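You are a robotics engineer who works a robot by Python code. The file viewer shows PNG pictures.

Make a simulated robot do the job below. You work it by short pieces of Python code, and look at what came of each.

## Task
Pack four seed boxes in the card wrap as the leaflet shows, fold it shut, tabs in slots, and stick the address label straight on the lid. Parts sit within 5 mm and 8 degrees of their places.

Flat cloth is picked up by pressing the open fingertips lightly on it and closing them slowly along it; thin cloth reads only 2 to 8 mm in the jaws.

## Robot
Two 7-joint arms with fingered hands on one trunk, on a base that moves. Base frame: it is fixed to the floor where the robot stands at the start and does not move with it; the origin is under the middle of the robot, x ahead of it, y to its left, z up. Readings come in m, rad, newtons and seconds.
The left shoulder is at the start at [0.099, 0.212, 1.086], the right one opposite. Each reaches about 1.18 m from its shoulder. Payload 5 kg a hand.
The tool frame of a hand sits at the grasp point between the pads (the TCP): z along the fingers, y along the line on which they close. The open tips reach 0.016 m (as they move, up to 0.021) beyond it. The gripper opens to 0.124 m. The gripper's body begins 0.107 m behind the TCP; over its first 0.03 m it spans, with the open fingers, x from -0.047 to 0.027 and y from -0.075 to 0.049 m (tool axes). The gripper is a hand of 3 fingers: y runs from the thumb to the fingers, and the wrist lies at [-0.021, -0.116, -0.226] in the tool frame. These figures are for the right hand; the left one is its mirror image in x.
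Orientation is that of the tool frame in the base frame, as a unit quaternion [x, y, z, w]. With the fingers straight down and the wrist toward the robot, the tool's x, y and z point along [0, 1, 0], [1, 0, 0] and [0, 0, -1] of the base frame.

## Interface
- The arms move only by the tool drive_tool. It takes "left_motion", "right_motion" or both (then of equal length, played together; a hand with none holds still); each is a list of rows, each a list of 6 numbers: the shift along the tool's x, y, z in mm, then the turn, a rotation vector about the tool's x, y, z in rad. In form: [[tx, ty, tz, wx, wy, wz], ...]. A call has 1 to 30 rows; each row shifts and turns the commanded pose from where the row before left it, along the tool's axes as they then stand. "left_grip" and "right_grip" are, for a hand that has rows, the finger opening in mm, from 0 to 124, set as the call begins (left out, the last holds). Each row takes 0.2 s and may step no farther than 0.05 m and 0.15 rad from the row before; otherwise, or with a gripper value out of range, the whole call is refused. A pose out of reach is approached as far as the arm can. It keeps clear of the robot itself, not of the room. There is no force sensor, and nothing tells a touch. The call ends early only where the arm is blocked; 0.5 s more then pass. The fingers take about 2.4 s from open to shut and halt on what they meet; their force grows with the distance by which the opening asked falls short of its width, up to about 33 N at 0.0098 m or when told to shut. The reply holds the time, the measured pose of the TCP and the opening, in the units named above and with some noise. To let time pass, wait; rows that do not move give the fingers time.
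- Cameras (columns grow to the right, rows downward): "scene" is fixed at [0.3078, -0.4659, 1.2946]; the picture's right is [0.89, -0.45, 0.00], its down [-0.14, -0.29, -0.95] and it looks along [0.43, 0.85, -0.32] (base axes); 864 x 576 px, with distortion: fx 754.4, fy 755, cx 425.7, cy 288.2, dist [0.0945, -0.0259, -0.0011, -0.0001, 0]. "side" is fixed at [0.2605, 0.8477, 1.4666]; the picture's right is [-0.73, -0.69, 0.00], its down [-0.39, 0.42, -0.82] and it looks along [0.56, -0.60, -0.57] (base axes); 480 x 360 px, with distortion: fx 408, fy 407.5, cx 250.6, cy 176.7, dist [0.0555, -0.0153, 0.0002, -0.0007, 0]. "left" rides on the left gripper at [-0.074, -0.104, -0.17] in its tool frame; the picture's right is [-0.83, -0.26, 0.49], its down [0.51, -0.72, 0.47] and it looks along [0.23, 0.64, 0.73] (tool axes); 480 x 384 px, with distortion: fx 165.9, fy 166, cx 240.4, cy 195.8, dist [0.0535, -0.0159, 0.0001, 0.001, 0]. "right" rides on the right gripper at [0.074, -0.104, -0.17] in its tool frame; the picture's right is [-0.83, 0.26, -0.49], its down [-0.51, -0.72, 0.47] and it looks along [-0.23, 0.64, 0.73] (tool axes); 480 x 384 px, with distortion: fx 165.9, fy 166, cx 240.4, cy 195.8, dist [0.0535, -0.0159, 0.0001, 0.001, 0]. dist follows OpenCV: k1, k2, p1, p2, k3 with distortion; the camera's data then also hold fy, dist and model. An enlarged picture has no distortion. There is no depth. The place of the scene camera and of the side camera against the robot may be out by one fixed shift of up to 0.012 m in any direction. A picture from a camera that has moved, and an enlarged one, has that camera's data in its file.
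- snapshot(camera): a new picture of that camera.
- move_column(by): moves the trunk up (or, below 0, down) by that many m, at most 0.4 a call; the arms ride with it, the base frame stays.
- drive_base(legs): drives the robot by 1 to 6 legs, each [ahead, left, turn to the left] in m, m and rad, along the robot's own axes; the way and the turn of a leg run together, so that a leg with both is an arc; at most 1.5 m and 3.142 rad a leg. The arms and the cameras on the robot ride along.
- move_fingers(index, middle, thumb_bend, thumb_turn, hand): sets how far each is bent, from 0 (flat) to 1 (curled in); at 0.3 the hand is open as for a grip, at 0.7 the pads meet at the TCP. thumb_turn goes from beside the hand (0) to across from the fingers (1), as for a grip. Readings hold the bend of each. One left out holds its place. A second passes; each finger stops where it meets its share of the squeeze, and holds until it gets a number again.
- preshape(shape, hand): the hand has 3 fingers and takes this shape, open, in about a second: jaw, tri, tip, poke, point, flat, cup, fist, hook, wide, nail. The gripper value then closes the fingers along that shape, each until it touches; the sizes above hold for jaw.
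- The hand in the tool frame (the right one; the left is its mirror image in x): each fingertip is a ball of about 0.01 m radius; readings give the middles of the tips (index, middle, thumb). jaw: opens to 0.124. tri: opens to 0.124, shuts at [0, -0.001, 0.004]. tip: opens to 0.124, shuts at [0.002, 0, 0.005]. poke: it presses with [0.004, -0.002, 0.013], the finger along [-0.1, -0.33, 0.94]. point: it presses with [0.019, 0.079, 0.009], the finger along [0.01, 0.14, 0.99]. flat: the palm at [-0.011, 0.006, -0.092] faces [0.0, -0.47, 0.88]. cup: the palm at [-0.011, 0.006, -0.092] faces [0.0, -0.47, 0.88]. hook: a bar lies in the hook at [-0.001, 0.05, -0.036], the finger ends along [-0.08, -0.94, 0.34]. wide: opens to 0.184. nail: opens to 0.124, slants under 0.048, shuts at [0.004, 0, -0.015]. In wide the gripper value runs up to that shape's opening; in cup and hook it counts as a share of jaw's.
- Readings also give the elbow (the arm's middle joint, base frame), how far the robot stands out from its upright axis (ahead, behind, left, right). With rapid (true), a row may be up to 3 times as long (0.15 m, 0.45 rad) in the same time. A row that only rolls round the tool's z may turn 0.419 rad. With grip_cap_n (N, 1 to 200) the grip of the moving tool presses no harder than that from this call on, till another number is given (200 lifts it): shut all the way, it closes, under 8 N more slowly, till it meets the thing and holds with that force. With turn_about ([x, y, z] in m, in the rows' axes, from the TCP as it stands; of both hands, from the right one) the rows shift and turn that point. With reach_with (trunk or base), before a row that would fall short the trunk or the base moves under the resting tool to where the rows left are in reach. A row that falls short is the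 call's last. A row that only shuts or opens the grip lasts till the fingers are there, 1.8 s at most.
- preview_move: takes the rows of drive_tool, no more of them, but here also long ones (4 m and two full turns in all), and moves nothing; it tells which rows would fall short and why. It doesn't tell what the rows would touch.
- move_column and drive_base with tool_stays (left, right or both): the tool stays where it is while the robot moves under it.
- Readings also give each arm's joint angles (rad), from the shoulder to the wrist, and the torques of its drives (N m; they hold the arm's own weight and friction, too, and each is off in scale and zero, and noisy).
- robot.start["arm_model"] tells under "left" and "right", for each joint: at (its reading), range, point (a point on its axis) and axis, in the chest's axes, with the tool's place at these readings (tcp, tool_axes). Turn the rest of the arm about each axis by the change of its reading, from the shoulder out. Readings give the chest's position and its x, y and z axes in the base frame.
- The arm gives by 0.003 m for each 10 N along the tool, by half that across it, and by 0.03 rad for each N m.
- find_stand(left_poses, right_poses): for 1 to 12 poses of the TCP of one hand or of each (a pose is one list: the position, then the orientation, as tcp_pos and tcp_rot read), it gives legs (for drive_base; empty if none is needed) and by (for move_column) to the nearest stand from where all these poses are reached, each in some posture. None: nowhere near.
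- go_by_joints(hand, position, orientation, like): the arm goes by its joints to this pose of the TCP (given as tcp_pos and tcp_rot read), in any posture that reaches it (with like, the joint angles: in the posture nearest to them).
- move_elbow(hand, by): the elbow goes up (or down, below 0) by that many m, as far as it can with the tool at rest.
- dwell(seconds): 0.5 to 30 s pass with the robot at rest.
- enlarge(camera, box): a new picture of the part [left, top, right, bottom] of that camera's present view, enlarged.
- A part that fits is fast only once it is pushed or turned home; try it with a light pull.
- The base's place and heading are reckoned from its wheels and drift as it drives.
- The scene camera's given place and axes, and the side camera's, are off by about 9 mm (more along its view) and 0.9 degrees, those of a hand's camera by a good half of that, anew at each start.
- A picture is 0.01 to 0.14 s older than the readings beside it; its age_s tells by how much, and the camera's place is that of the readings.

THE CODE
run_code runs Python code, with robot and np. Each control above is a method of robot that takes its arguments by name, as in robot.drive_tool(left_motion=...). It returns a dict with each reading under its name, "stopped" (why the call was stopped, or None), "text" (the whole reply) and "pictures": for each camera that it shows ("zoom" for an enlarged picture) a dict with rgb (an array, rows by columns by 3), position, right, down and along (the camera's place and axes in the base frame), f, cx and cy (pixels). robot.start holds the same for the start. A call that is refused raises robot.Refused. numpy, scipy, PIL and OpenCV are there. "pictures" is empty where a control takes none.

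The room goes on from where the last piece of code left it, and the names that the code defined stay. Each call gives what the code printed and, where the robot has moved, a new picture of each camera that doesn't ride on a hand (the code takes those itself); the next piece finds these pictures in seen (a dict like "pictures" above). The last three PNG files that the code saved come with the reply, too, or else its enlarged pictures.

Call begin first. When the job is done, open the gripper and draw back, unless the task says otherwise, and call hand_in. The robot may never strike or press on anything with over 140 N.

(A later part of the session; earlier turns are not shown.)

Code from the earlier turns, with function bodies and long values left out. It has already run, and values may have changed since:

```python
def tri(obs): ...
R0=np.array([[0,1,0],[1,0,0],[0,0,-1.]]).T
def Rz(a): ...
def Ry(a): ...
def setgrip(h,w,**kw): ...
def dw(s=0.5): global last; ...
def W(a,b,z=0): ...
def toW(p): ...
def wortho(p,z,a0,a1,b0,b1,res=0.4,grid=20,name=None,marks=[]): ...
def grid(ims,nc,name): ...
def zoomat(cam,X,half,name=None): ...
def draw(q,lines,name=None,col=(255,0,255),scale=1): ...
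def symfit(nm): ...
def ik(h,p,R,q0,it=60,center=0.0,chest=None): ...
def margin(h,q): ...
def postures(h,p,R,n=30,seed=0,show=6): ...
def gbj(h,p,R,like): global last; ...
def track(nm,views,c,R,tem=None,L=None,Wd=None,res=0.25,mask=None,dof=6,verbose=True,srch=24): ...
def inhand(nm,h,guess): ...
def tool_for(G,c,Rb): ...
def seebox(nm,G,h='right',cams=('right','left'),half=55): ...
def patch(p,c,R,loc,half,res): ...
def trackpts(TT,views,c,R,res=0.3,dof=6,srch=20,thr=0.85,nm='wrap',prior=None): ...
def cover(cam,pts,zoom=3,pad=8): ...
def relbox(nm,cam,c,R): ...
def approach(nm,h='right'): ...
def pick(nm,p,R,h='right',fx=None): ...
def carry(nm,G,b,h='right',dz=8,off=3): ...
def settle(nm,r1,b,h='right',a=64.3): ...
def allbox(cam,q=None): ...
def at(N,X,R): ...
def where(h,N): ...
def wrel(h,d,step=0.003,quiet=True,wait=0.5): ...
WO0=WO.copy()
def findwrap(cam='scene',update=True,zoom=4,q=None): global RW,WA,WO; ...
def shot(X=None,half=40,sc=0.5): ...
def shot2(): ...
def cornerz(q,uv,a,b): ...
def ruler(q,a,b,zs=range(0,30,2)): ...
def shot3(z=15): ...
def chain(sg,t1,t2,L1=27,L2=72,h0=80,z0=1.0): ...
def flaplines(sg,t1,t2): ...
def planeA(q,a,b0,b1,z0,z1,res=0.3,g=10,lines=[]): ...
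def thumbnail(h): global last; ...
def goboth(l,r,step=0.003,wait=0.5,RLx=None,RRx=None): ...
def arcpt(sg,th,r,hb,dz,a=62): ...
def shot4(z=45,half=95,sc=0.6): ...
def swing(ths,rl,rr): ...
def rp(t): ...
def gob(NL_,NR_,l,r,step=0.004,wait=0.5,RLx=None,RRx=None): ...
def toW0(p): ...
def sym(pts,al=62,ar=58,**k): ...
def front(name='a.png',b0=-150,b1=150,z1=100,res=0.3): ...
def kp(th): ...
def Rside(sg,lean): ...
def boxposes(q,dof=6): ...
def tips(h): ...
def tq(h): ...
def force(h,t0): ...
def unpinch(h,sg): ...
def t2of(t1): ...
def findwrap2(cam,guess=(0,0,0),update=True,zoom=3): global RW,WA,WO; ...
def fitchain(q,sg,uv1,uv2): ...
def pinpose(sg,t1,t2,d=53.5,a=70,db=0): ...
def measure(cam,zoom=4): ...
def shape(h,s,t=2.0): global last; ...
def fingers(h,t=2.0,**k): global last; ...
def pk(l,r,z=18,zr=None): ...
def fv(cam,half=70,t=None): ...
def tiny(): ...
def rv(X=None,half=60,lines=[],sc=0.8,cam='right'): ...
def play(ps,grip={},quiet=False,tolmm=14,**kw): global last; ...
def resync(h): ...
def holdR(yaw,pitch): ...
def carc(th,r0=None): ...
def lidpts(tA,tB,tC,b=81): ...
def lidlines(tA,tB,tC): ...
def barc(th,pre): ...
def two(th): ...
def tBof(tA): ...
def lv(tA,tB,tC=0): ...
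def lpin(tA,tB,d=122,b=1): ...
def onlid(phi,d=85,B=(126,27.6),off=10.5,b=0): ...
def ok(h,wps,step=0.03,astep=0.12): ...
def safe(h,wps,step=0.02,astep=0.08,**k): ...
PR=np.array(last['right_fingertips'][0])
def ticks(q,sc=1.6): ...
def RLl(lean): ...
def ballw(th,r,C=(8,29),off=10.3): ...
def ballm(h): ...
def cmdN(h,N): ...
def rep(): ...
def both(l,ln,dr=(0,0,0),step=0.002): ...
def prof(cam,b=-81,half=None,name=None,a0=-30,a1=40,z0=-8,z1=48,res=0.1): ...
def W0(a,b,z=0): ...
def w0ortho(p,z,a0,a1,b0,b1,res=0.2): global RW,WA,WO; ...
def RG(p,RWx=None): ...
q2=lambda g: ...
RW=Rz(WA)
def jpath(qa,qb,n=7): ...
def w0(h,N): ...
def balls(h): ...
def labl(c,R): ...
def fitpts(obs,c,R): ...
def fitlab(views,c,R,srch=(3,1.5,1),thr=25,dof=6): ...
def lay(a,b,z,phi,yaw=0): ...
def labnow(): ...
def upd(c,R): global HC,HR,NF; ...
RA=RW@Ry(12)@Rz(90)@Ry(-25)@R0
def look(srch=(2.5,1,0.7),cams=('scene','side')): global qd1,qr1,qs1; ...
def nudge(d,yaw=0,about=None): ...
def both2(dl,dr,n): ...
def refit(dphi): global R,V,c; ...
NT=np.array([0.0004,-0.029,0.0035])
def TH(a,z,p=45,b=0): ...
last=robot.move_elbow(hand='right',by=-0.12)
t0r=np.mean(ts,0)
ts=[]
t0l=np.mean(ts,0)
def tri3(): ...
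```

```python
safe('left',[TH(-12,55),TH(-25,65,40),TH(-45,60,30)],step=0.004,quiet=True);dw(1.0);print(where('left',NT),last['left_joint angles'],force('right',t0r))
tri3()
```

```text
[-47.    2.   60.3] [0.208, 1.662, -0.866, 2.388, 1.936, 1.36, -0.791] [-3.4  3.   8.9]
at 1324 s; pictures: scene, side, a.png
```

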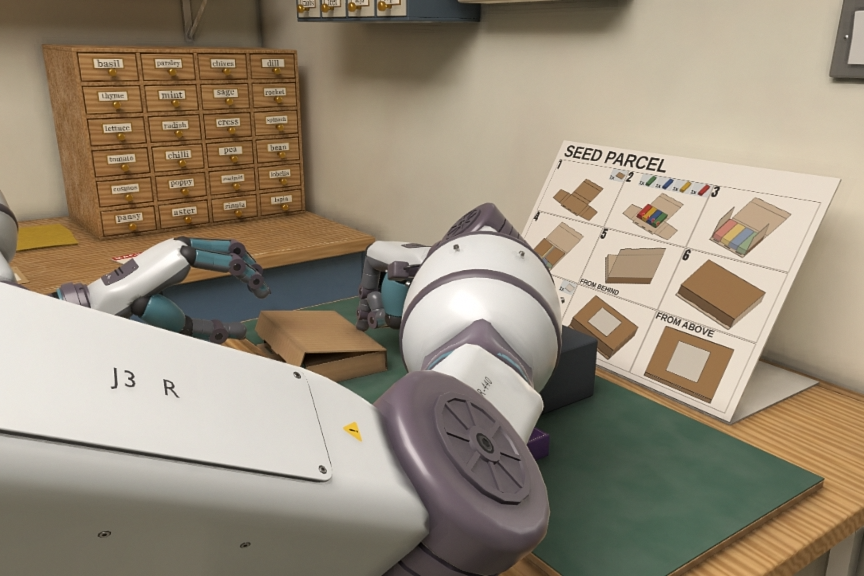

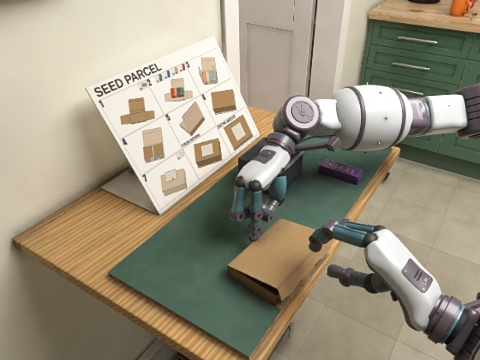

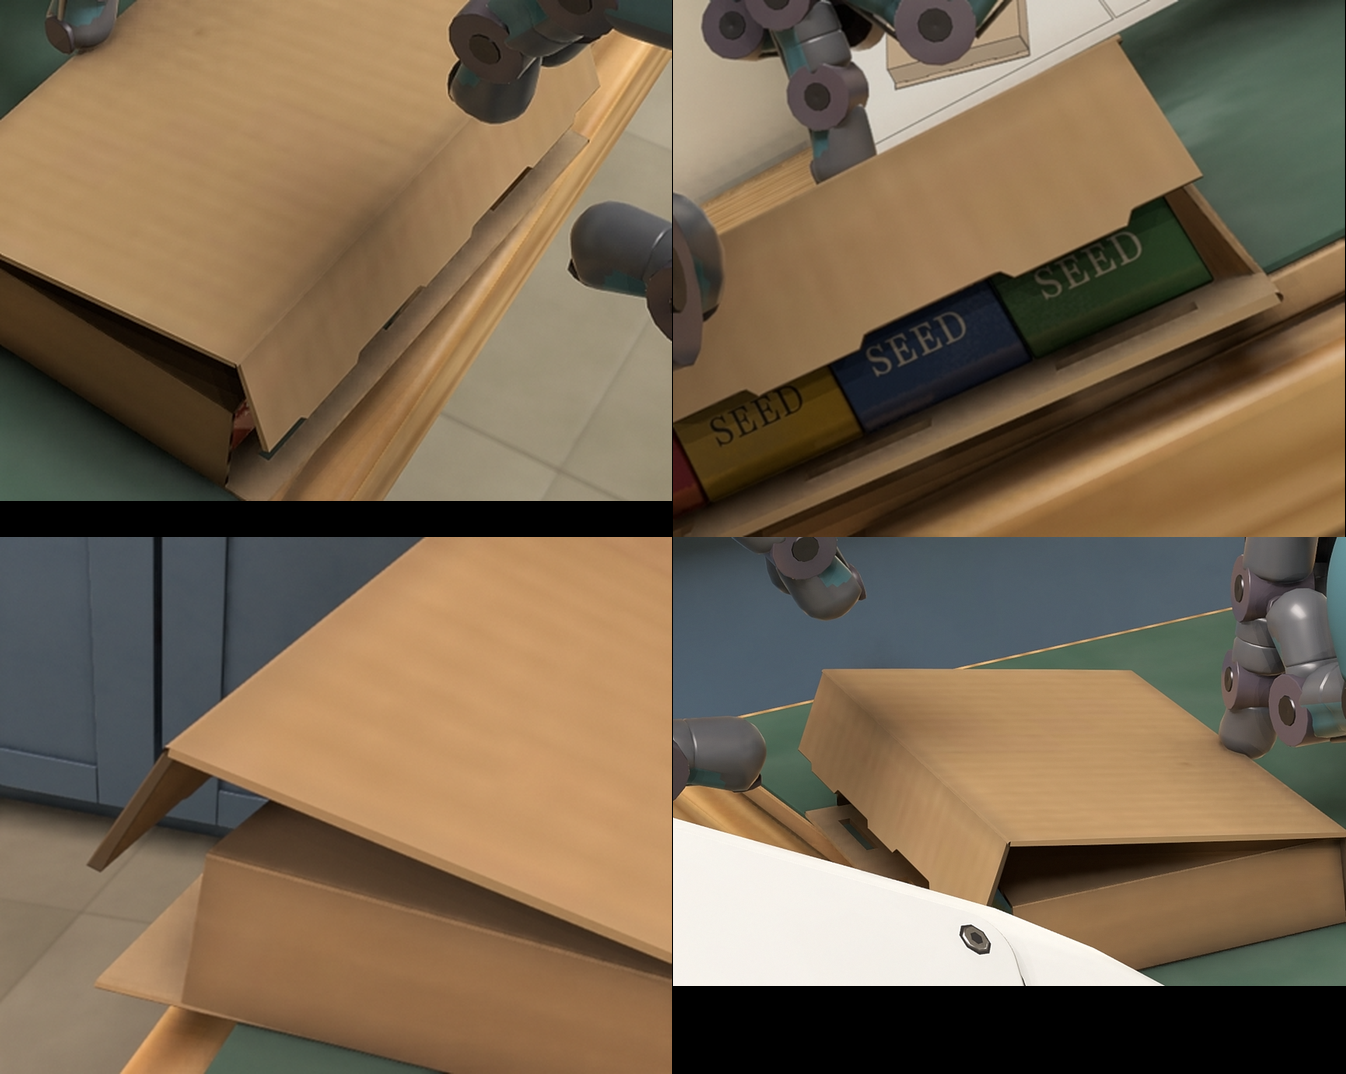

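```python
safe('left',[TH(-30,25,30,-27),TH(-18,13.5,30,-27)],step=0.006,quiet=True);resync('left')
safe('left',[TH(-16,13.5,30,-27)],step=0.002,quiet=True);dw(0.5);print(where('left',NT))
safe('left',[TH(-3,14.5,30,-27),TH(-1,24,30,-27)],step=0.002,quiet=True);dw(0.5);print(where('left',NT))
tri3()
```

```text
resync left [ 1.5 -0.4 -0.2]
[-15.2 -26.2  13.3]
[  0.4 -25.7  22.8]
at 1332 s; pictures: scene, side, a.png
```

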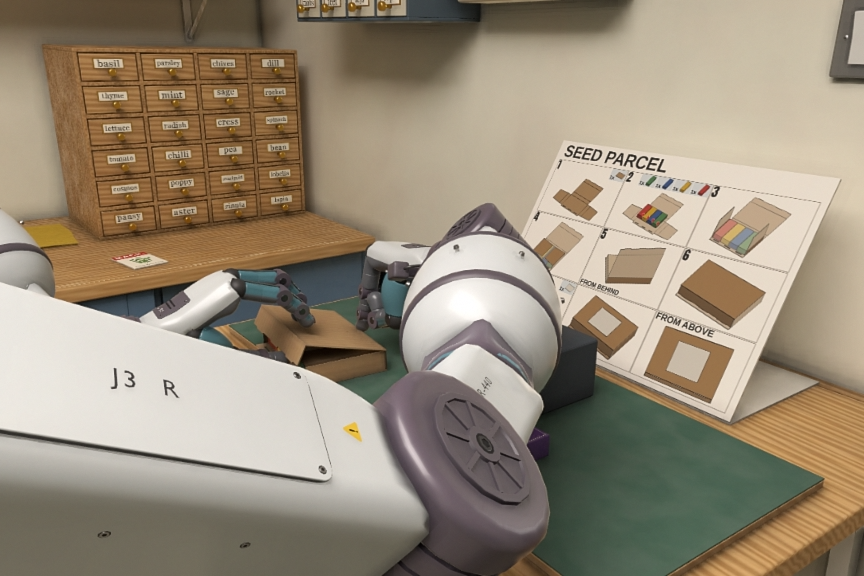

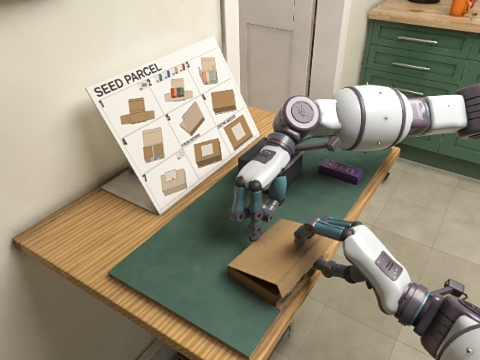

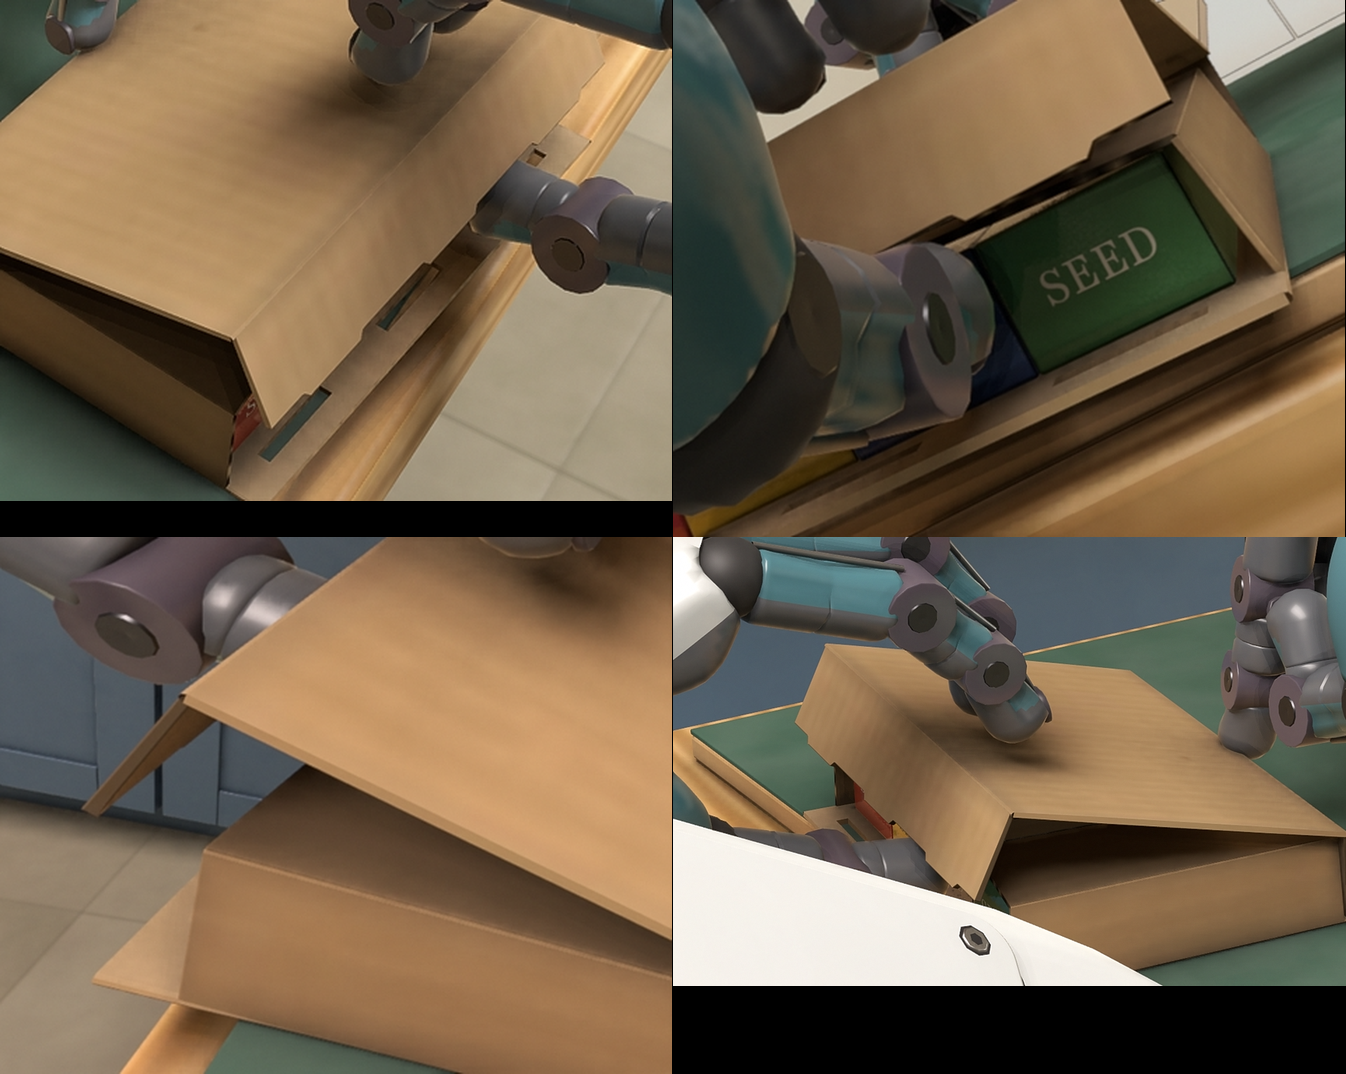

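```python
def arc(ang,rad=119): t=np.radians(ang);return (119-rad*np.cos(t),29+rad*np.sin(t))
safe('left',[TH(*arc(x),30,-27) for x in (2,7,12,16)],step=0.003,quiet=True);dw(0.7);print(where('left',NT),force('right',t0r))
grid([draw(zoomat('side',W(50,20,35),55),[],scale=1.4),rv(W(40,-10,30),50,[],1.4,'left'),rv(W(50,-30,35),70,[],1.4,'right'),draw(zoomat('scene',W(50,0,45),80),[],scale=0.78)],2,'a.png')
```

```text
[  3.7 -25.2  61.1] [-2.8  2.2  9.3]
at 1336 s; pictures: scene, side, a.png
```

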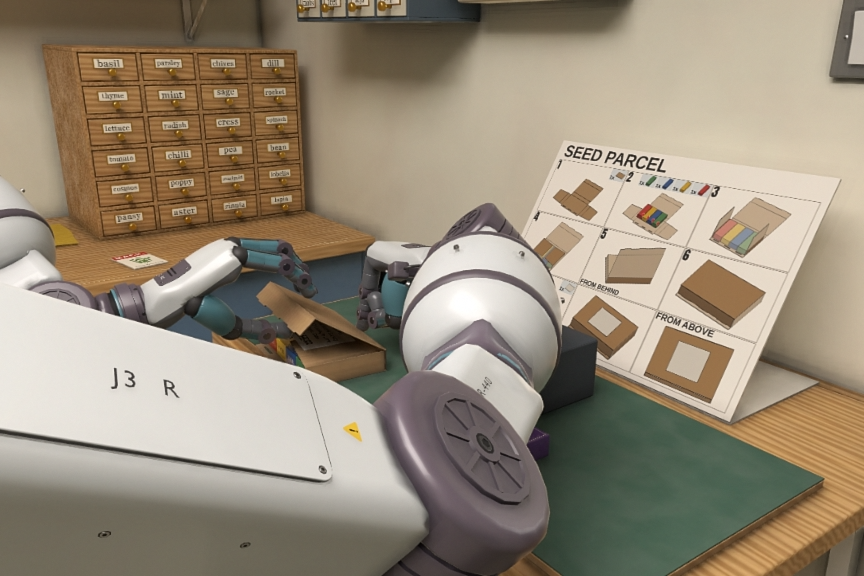

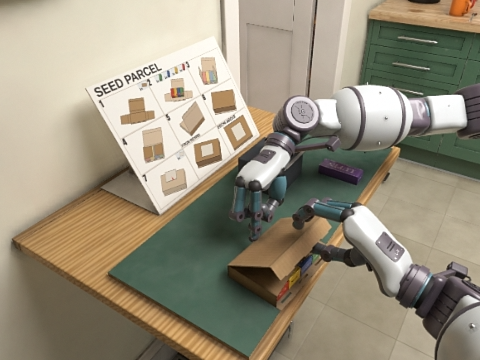

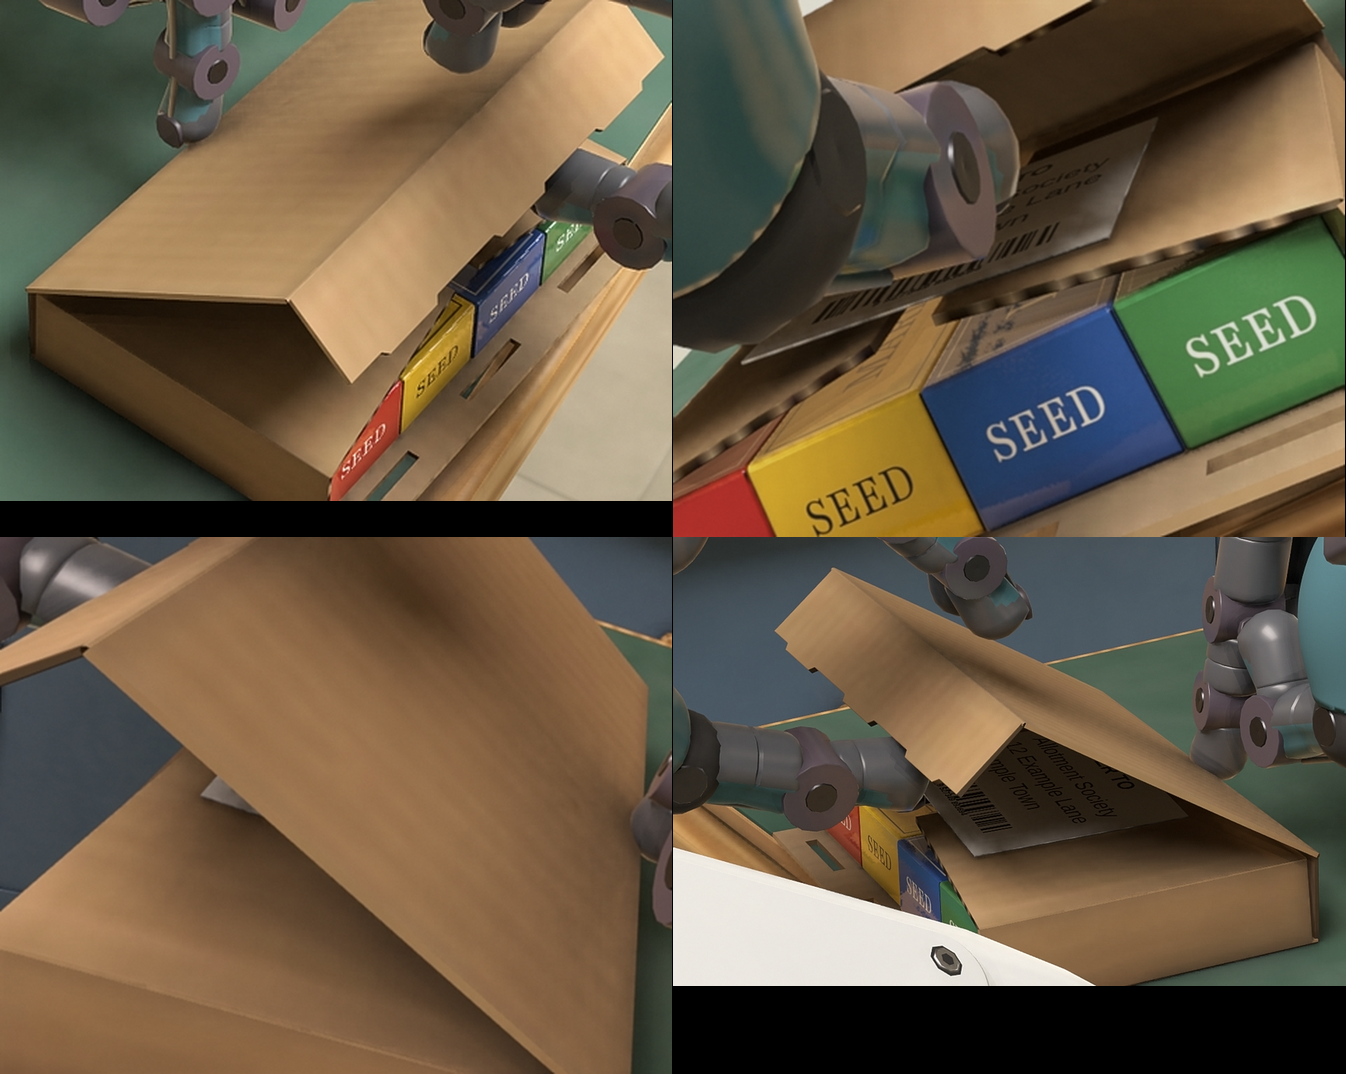

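```python
wrel('left',[4,0,-1],step=0.002)
wrel('right',[0,0,7],step=0.002);print(where('right',PR),force('right',t0r))
wrel('right',[6,0,2],step=0.001);wrel('right',[10,0,2],step=0.0015);wrel('right',[12,0,8],step=0.004);print(where('right',PR))
def view4(X=None):
    return grid([draw(zoomat('side',W(50,20,40),60),[],scale=1.4),rv(W(40,-10,35),55,[],1.4,'left'),rv(W(60,-30,40),85,[],1.4,'right'),draw(zoomat('scene',W(55,0,50),85),[],scale=0.78)],2,'a.png')
view4()
```

```text
[123.4  -2.2  36.4] [-6.1  3.4 -3.1]
[150.3  -0.6  46.6]
at 1346 s; pictures: scene, side, a.png
```

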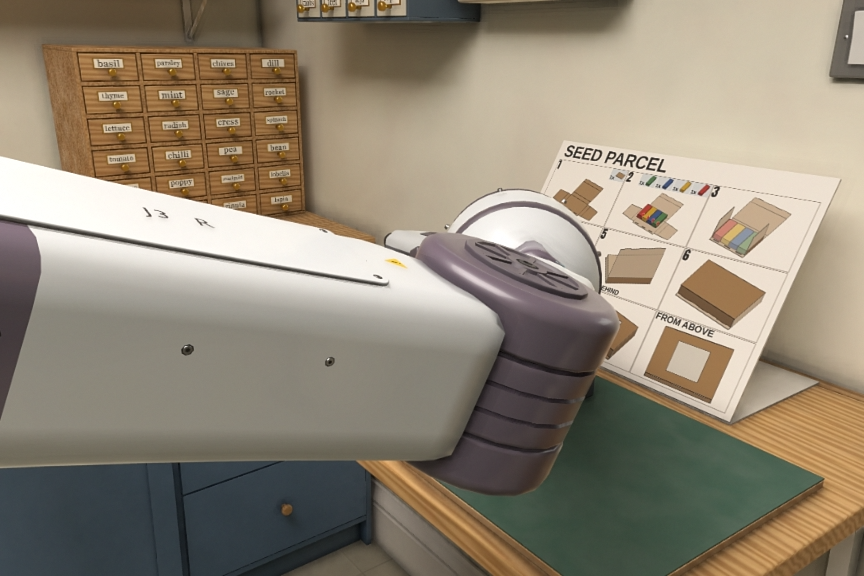

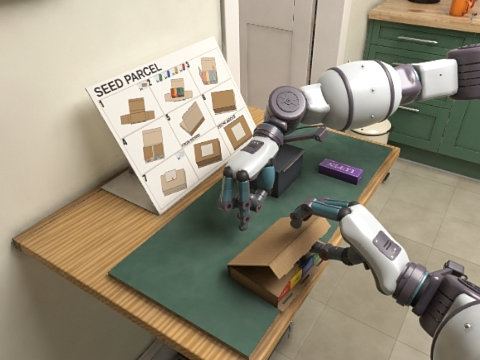

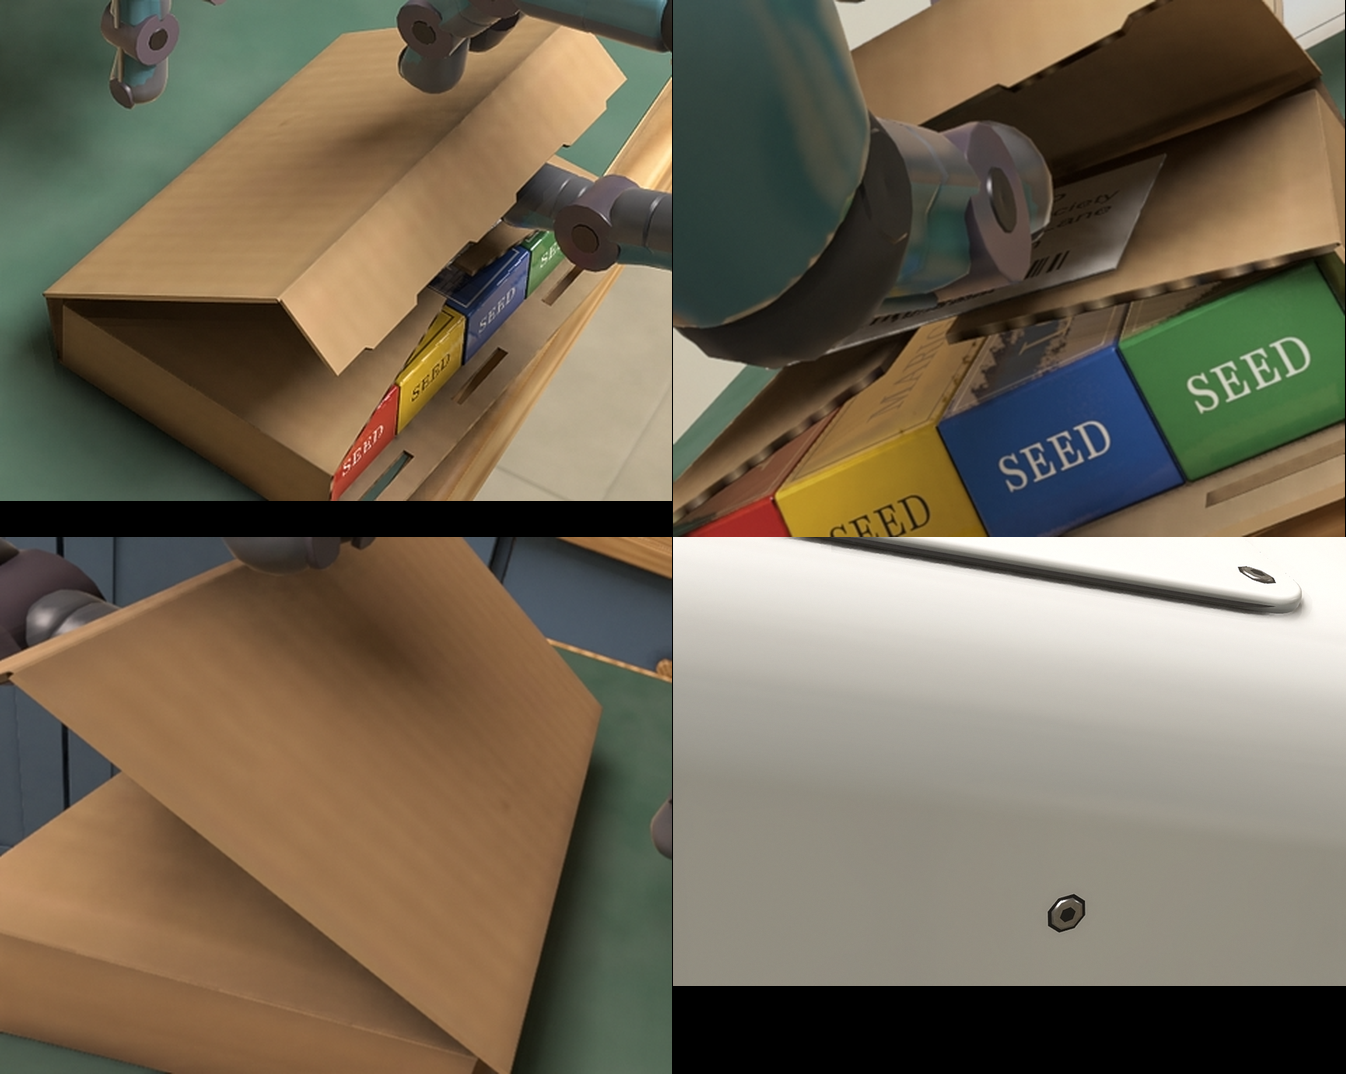

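```python
safe('right',[at(PR,W(150,-10,130),RA),at(PR,W(130,-120,220),RW@Rz(75)@Ry(-15)@R0),(np.array([0.66,-0.1,1.22]),Rz(30)@R0),(np.array([0.62,-0.37,1.2]),Rz(10)@R0)],0.03,0.1)
ims=[draw(zoomat('scene',W(55,0,50),85),[],scale=0.8)]
print(where('left',NT))
safe('left',[TH(5,52,30,-27),TH(-2,46,30,-27)],step=0.002,quiet=True);dw(0.8)
ims.append(draw(zoomat('scene',W(55,0,50),85),[],scale=0.8))
grid(ims,2,'a.png')
```

```text
right t=1352.9 pos [ 0.6183 -0.3702  1.1991] err mm [-1.7 -0.2 -0.9] deg [ 0.2 -0.1  0.3] w 0.0 q [ 2.66  1.39 -1.96  2.12  1.47 -1.19  0.59]
[  9.2 -25.8  60.6]
at 1357 s; pictures: scene, side, a.png
```

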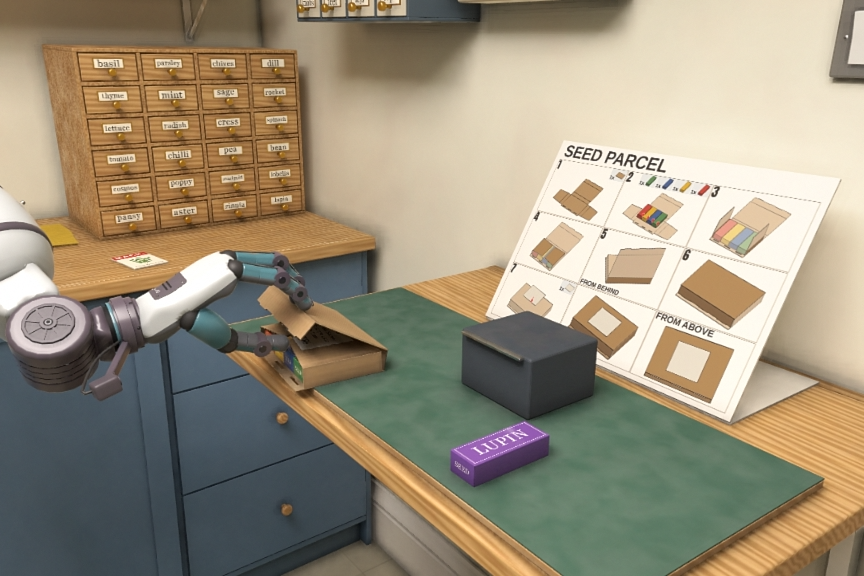

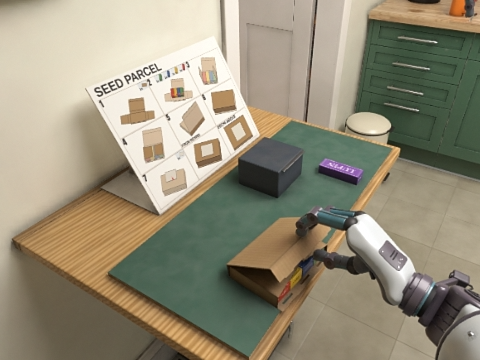

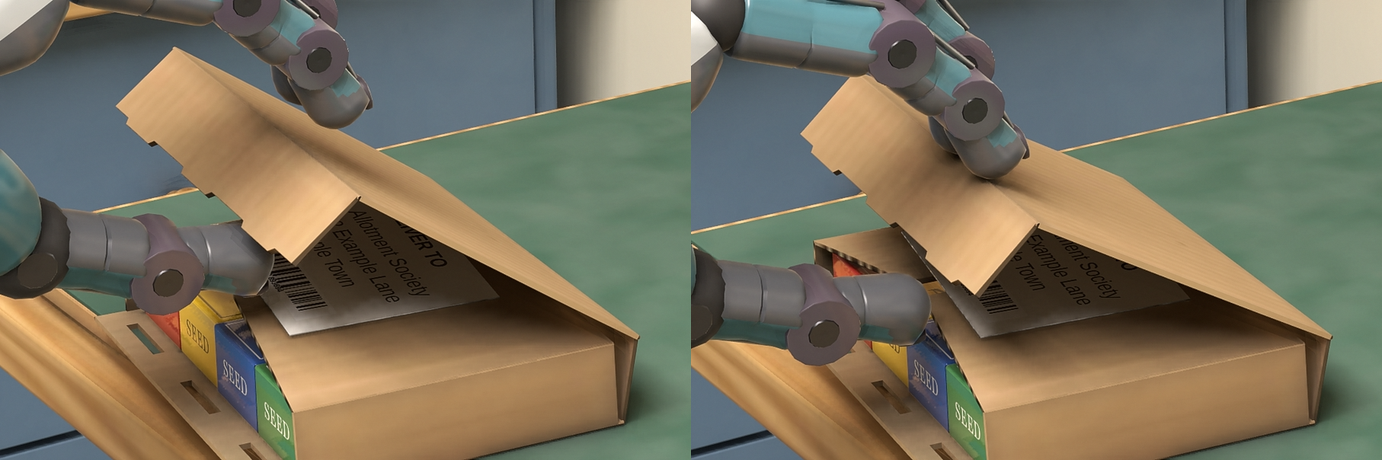

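```python
safe('left',[TH(-8,54,30,-27),TH(-30,58,30,-20),TH(-55,55,30,0)],step=0.004,quiet=True);dw(1.0)
print(last['left_joint angles'])
qs1=zoomat('scene',W(55,0,50),85);ql1=zoomat('left',W(45,0,40),48);qd1=zoomat('side',W(50,20,40),60)
draw(qs1,[]).save('a.png');draw(ql1,[],scale=1.8).save('b.png')
prof('scene',half=95,a0=-30,a1=150,z0=-8,z1=120,res=0.2).save('c.png')
```

```text
[0.202, 1.689, -0.866, 2.424, 1.929, 1.407, -0.803]
at 1362 s; pictures: scene, side, a.png, b.png, c.png
```

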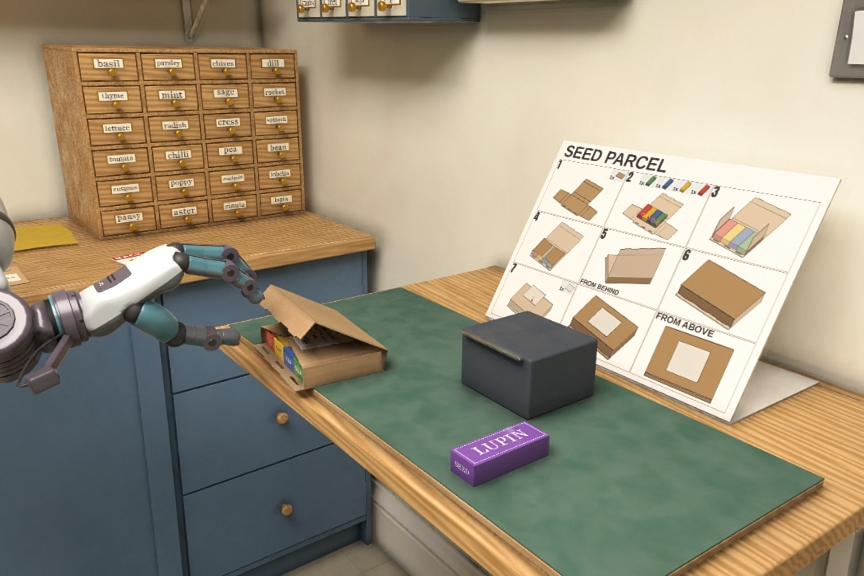

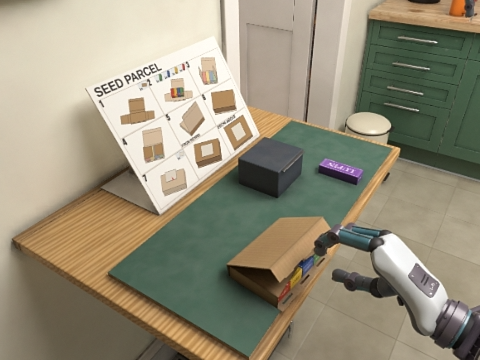

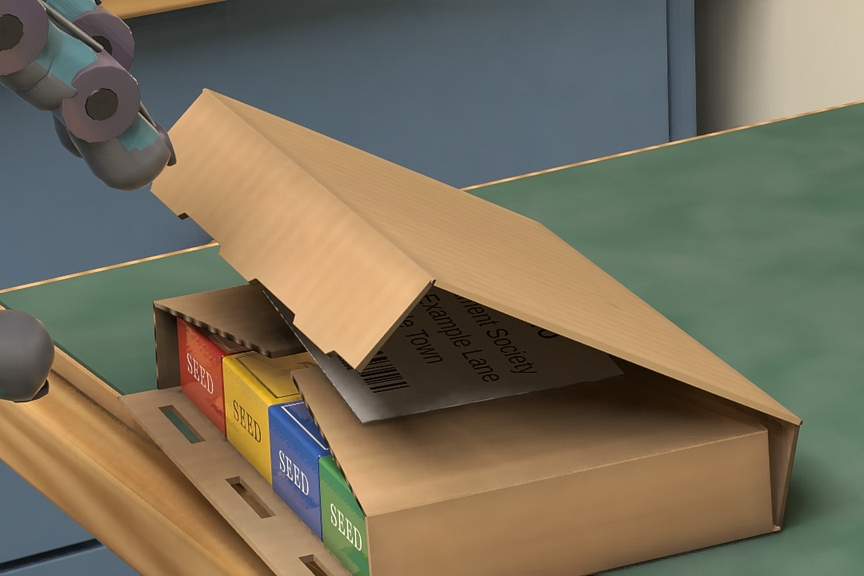

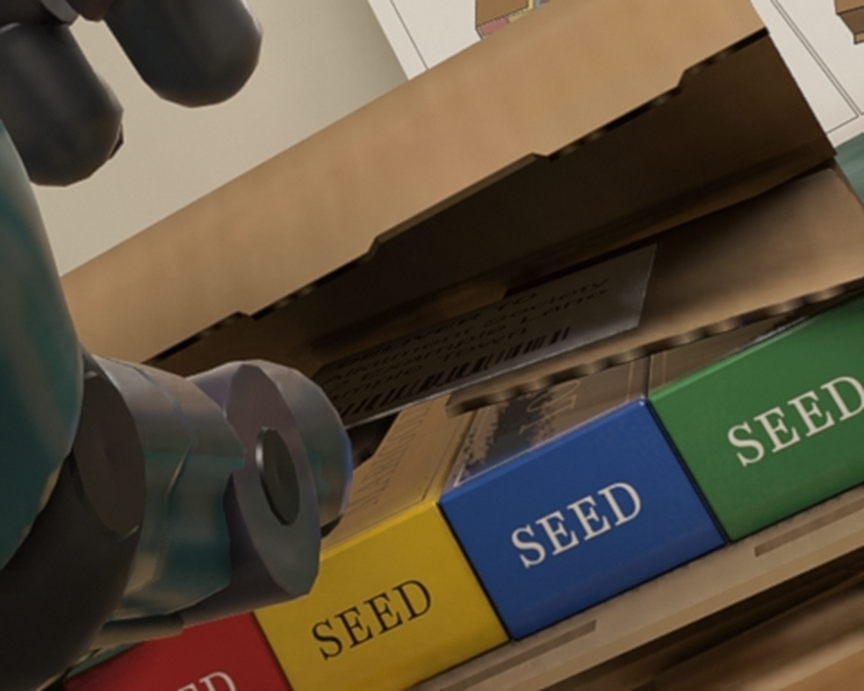

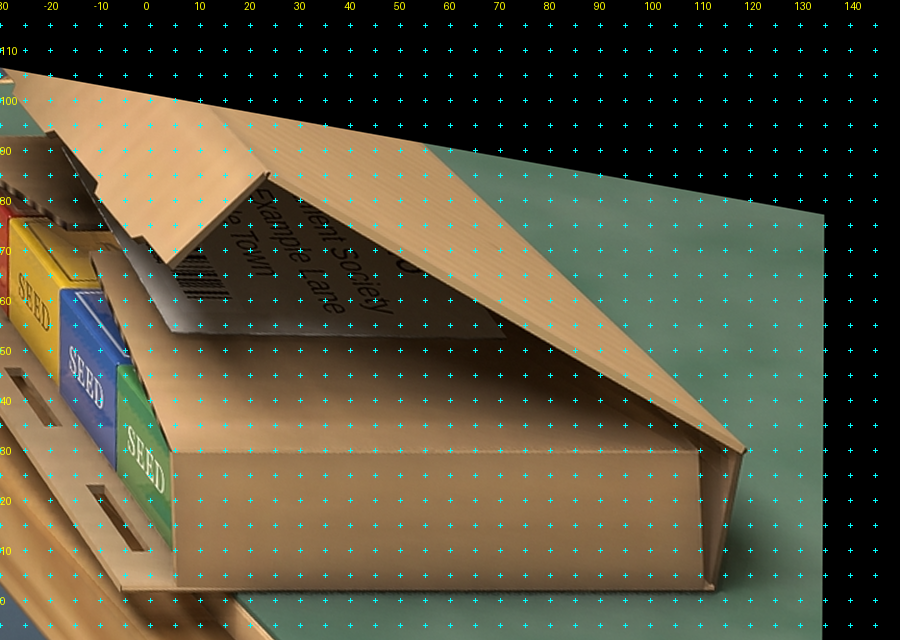

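```python
qs2=zoomat('scene',W(20,0,10),85);qd2=zoomat('side',W(20,0,10),60)
grid([wortho(x,2,-25,25,-95,95,0.15,10) for x in (qs2,qd2)],1,'a.png')
for nm,o in dict(NR=[(qs1,362,421),(ql1,641/1.8,326/1.8)],FR=[(qs1,623,374),(ql1,656/1.8,244/1.8)],flapR=[(qs1,292,372),(ql1,447/1.8,407/1.8)]).items():
    r=tri(o);print(nm,toW(r[0]).round(1),r[1])
```

```text
NR [ 20.2 -37.7  33.5] [0.9, 0.9]
FR [ 89.8 -39.1  32.9] [0.6, 0.6]
flapR [14.2 -5.  36.4] [0.5, 0.5]
at 1362 s; pictures: a.png
```

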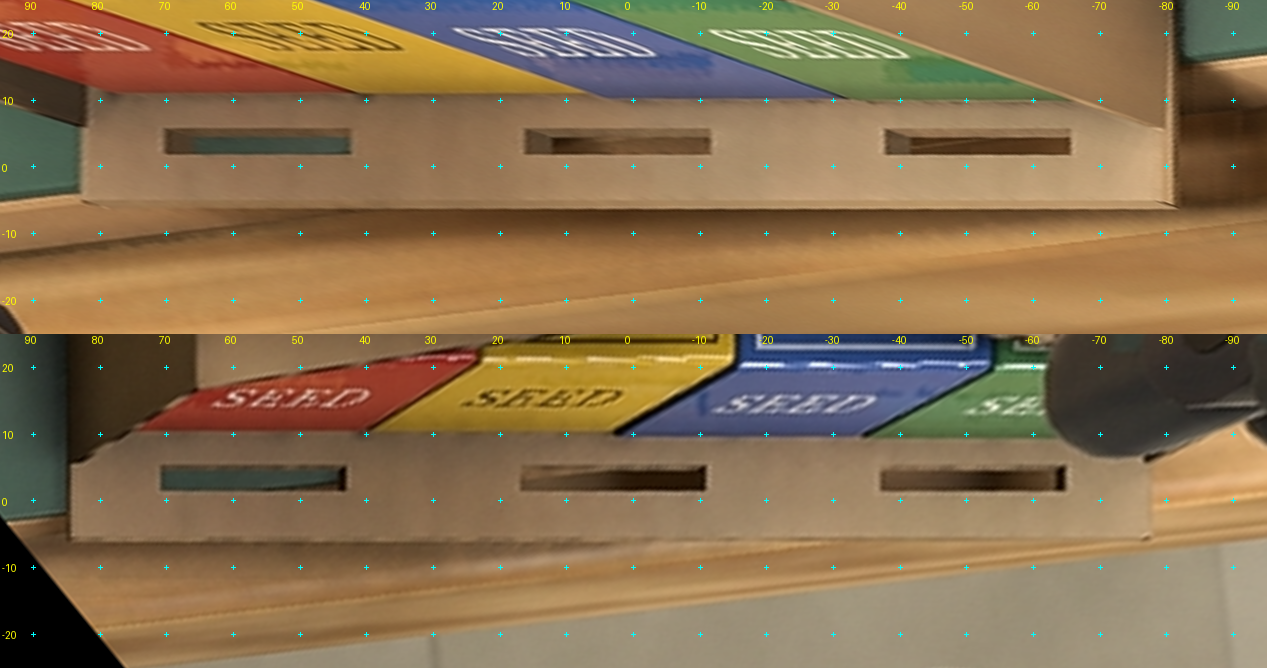

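```python
WO=W(-5.4,2.5,0);print(WO,WO0)
safe('left',[TH(-45,45,30,70)],step=0.01,quiet=True);dw(0.8)
ql2=zoomat('left',W(35,0,36),42);print(toW(ql2['position']))
def bright(q,g=0.55):
    q=dict(q);q['rgb']=(255*(q['rgb']/255.)**g).astype(np.uint8);return q
planeA(bright(ql2),25,-60,60,15,75,res=0.1,g=5).save('a.png')
draw(bright(ql2),[],scale=1.8).save('b.png')
qs1=zoomat('scene',W(35,0,36),45);draw(bright(qs1),[]).save('c.png')
```

```text
[0.5258 0.4125 0.8912] [0.5476 0.4032 0.8912]
[-222.6502   -3.1413   68.1373]
at 1364 s; pictures: scene, side, a.png, b.png, c.png
```

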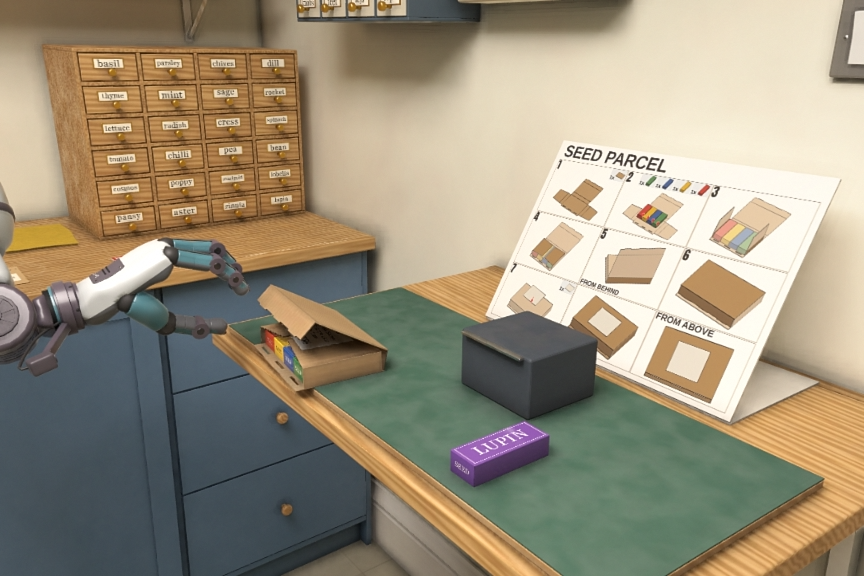

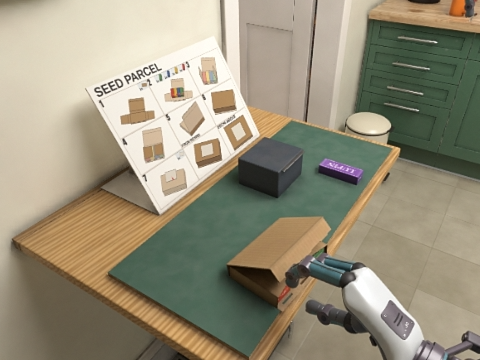

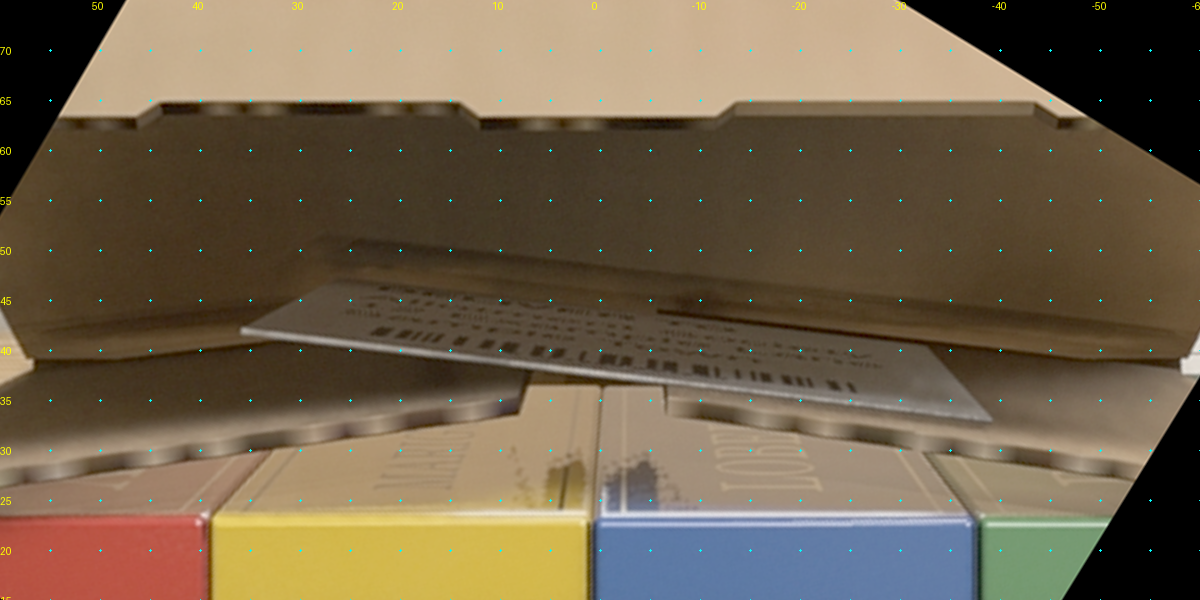

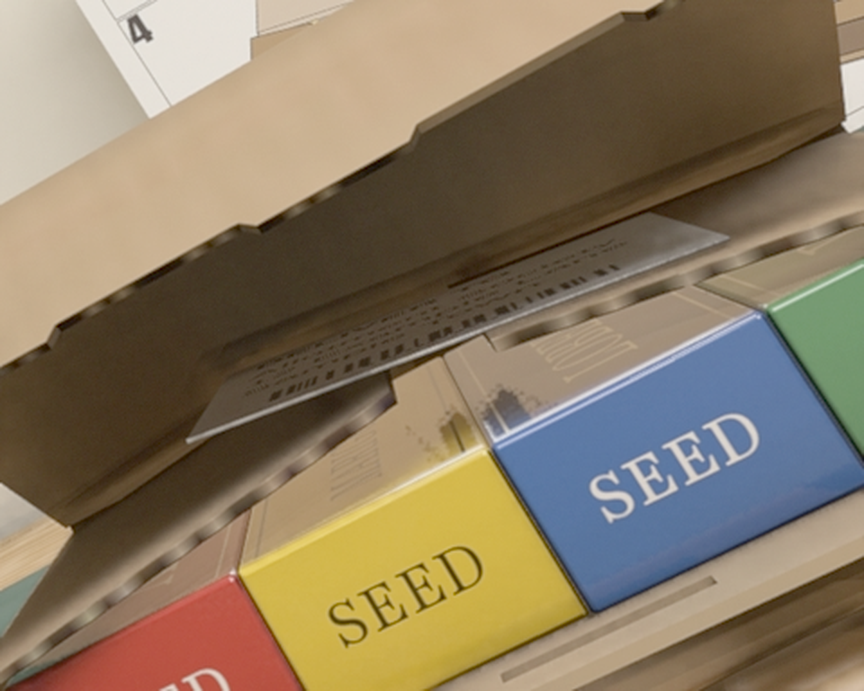

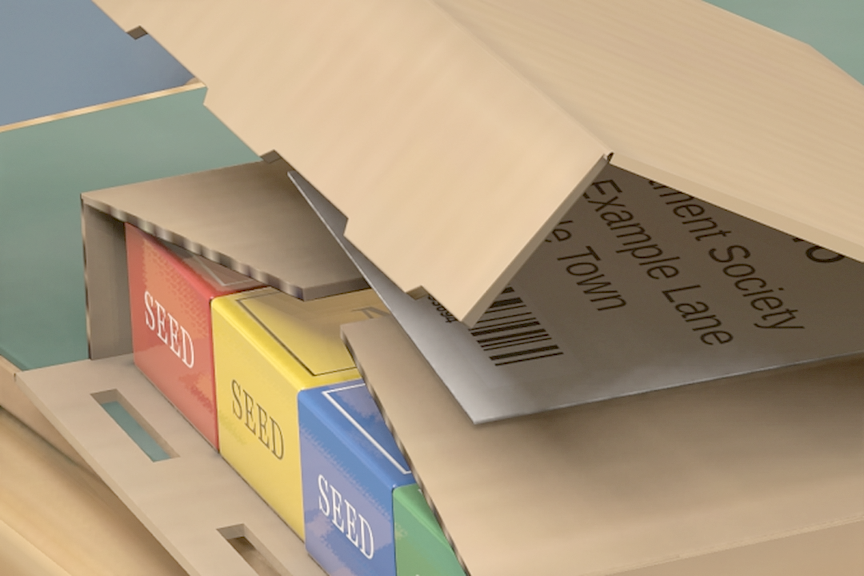

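```python
safe('left',[TH(-35,46,30,27)],step=0.01,quiet=True);resync('left')
setgrip('left',50);dw(1.0);print(tips('left'));NT=np.array([0.0004,last['left_fingertips'][2][1],0.0033])
safe('left',[TH(-20,51,30,27),TH(9,51.5,30,27)],step=0.004,quiet=True);dw(0.5)
ims=[draw(zoomat('scene',W(55,0,60),95),[],scale=0.8)]
safe('left',[TH(14,62,30,27),TH(24,76,30,27),TH(36,88,30,27)],step=0.003,quiet=True);dw(1.0)
ims.append(draw(zoomat('scene',W(55,0,60),95),[],scale=0.8))
grid(ims,2,'a.png')
ql2=zoomat('left',W(35,0,42),55);planeA(bright(ql2),25,-85,85,15,105,res=0.15,g=5).save('b.png')
```

```text
resync left [2.1 0.3 0.3]
left t=1367.1 pos [0.4984 0.4373 0.9639] err mm [-2.1 -0.3 -0.3] deg [0. 0. 0.] w 0.0483 q [ 0.2   1.69 -0.87  2.34  1.92  1.37 -0.72]
[[-8.9, 33.6, 5.6], [15.4, 34.2, 4.3], [-0.7, -34.8, 3.7]]
at 1376 s; pictures: scene, side, a.png, b.png
```

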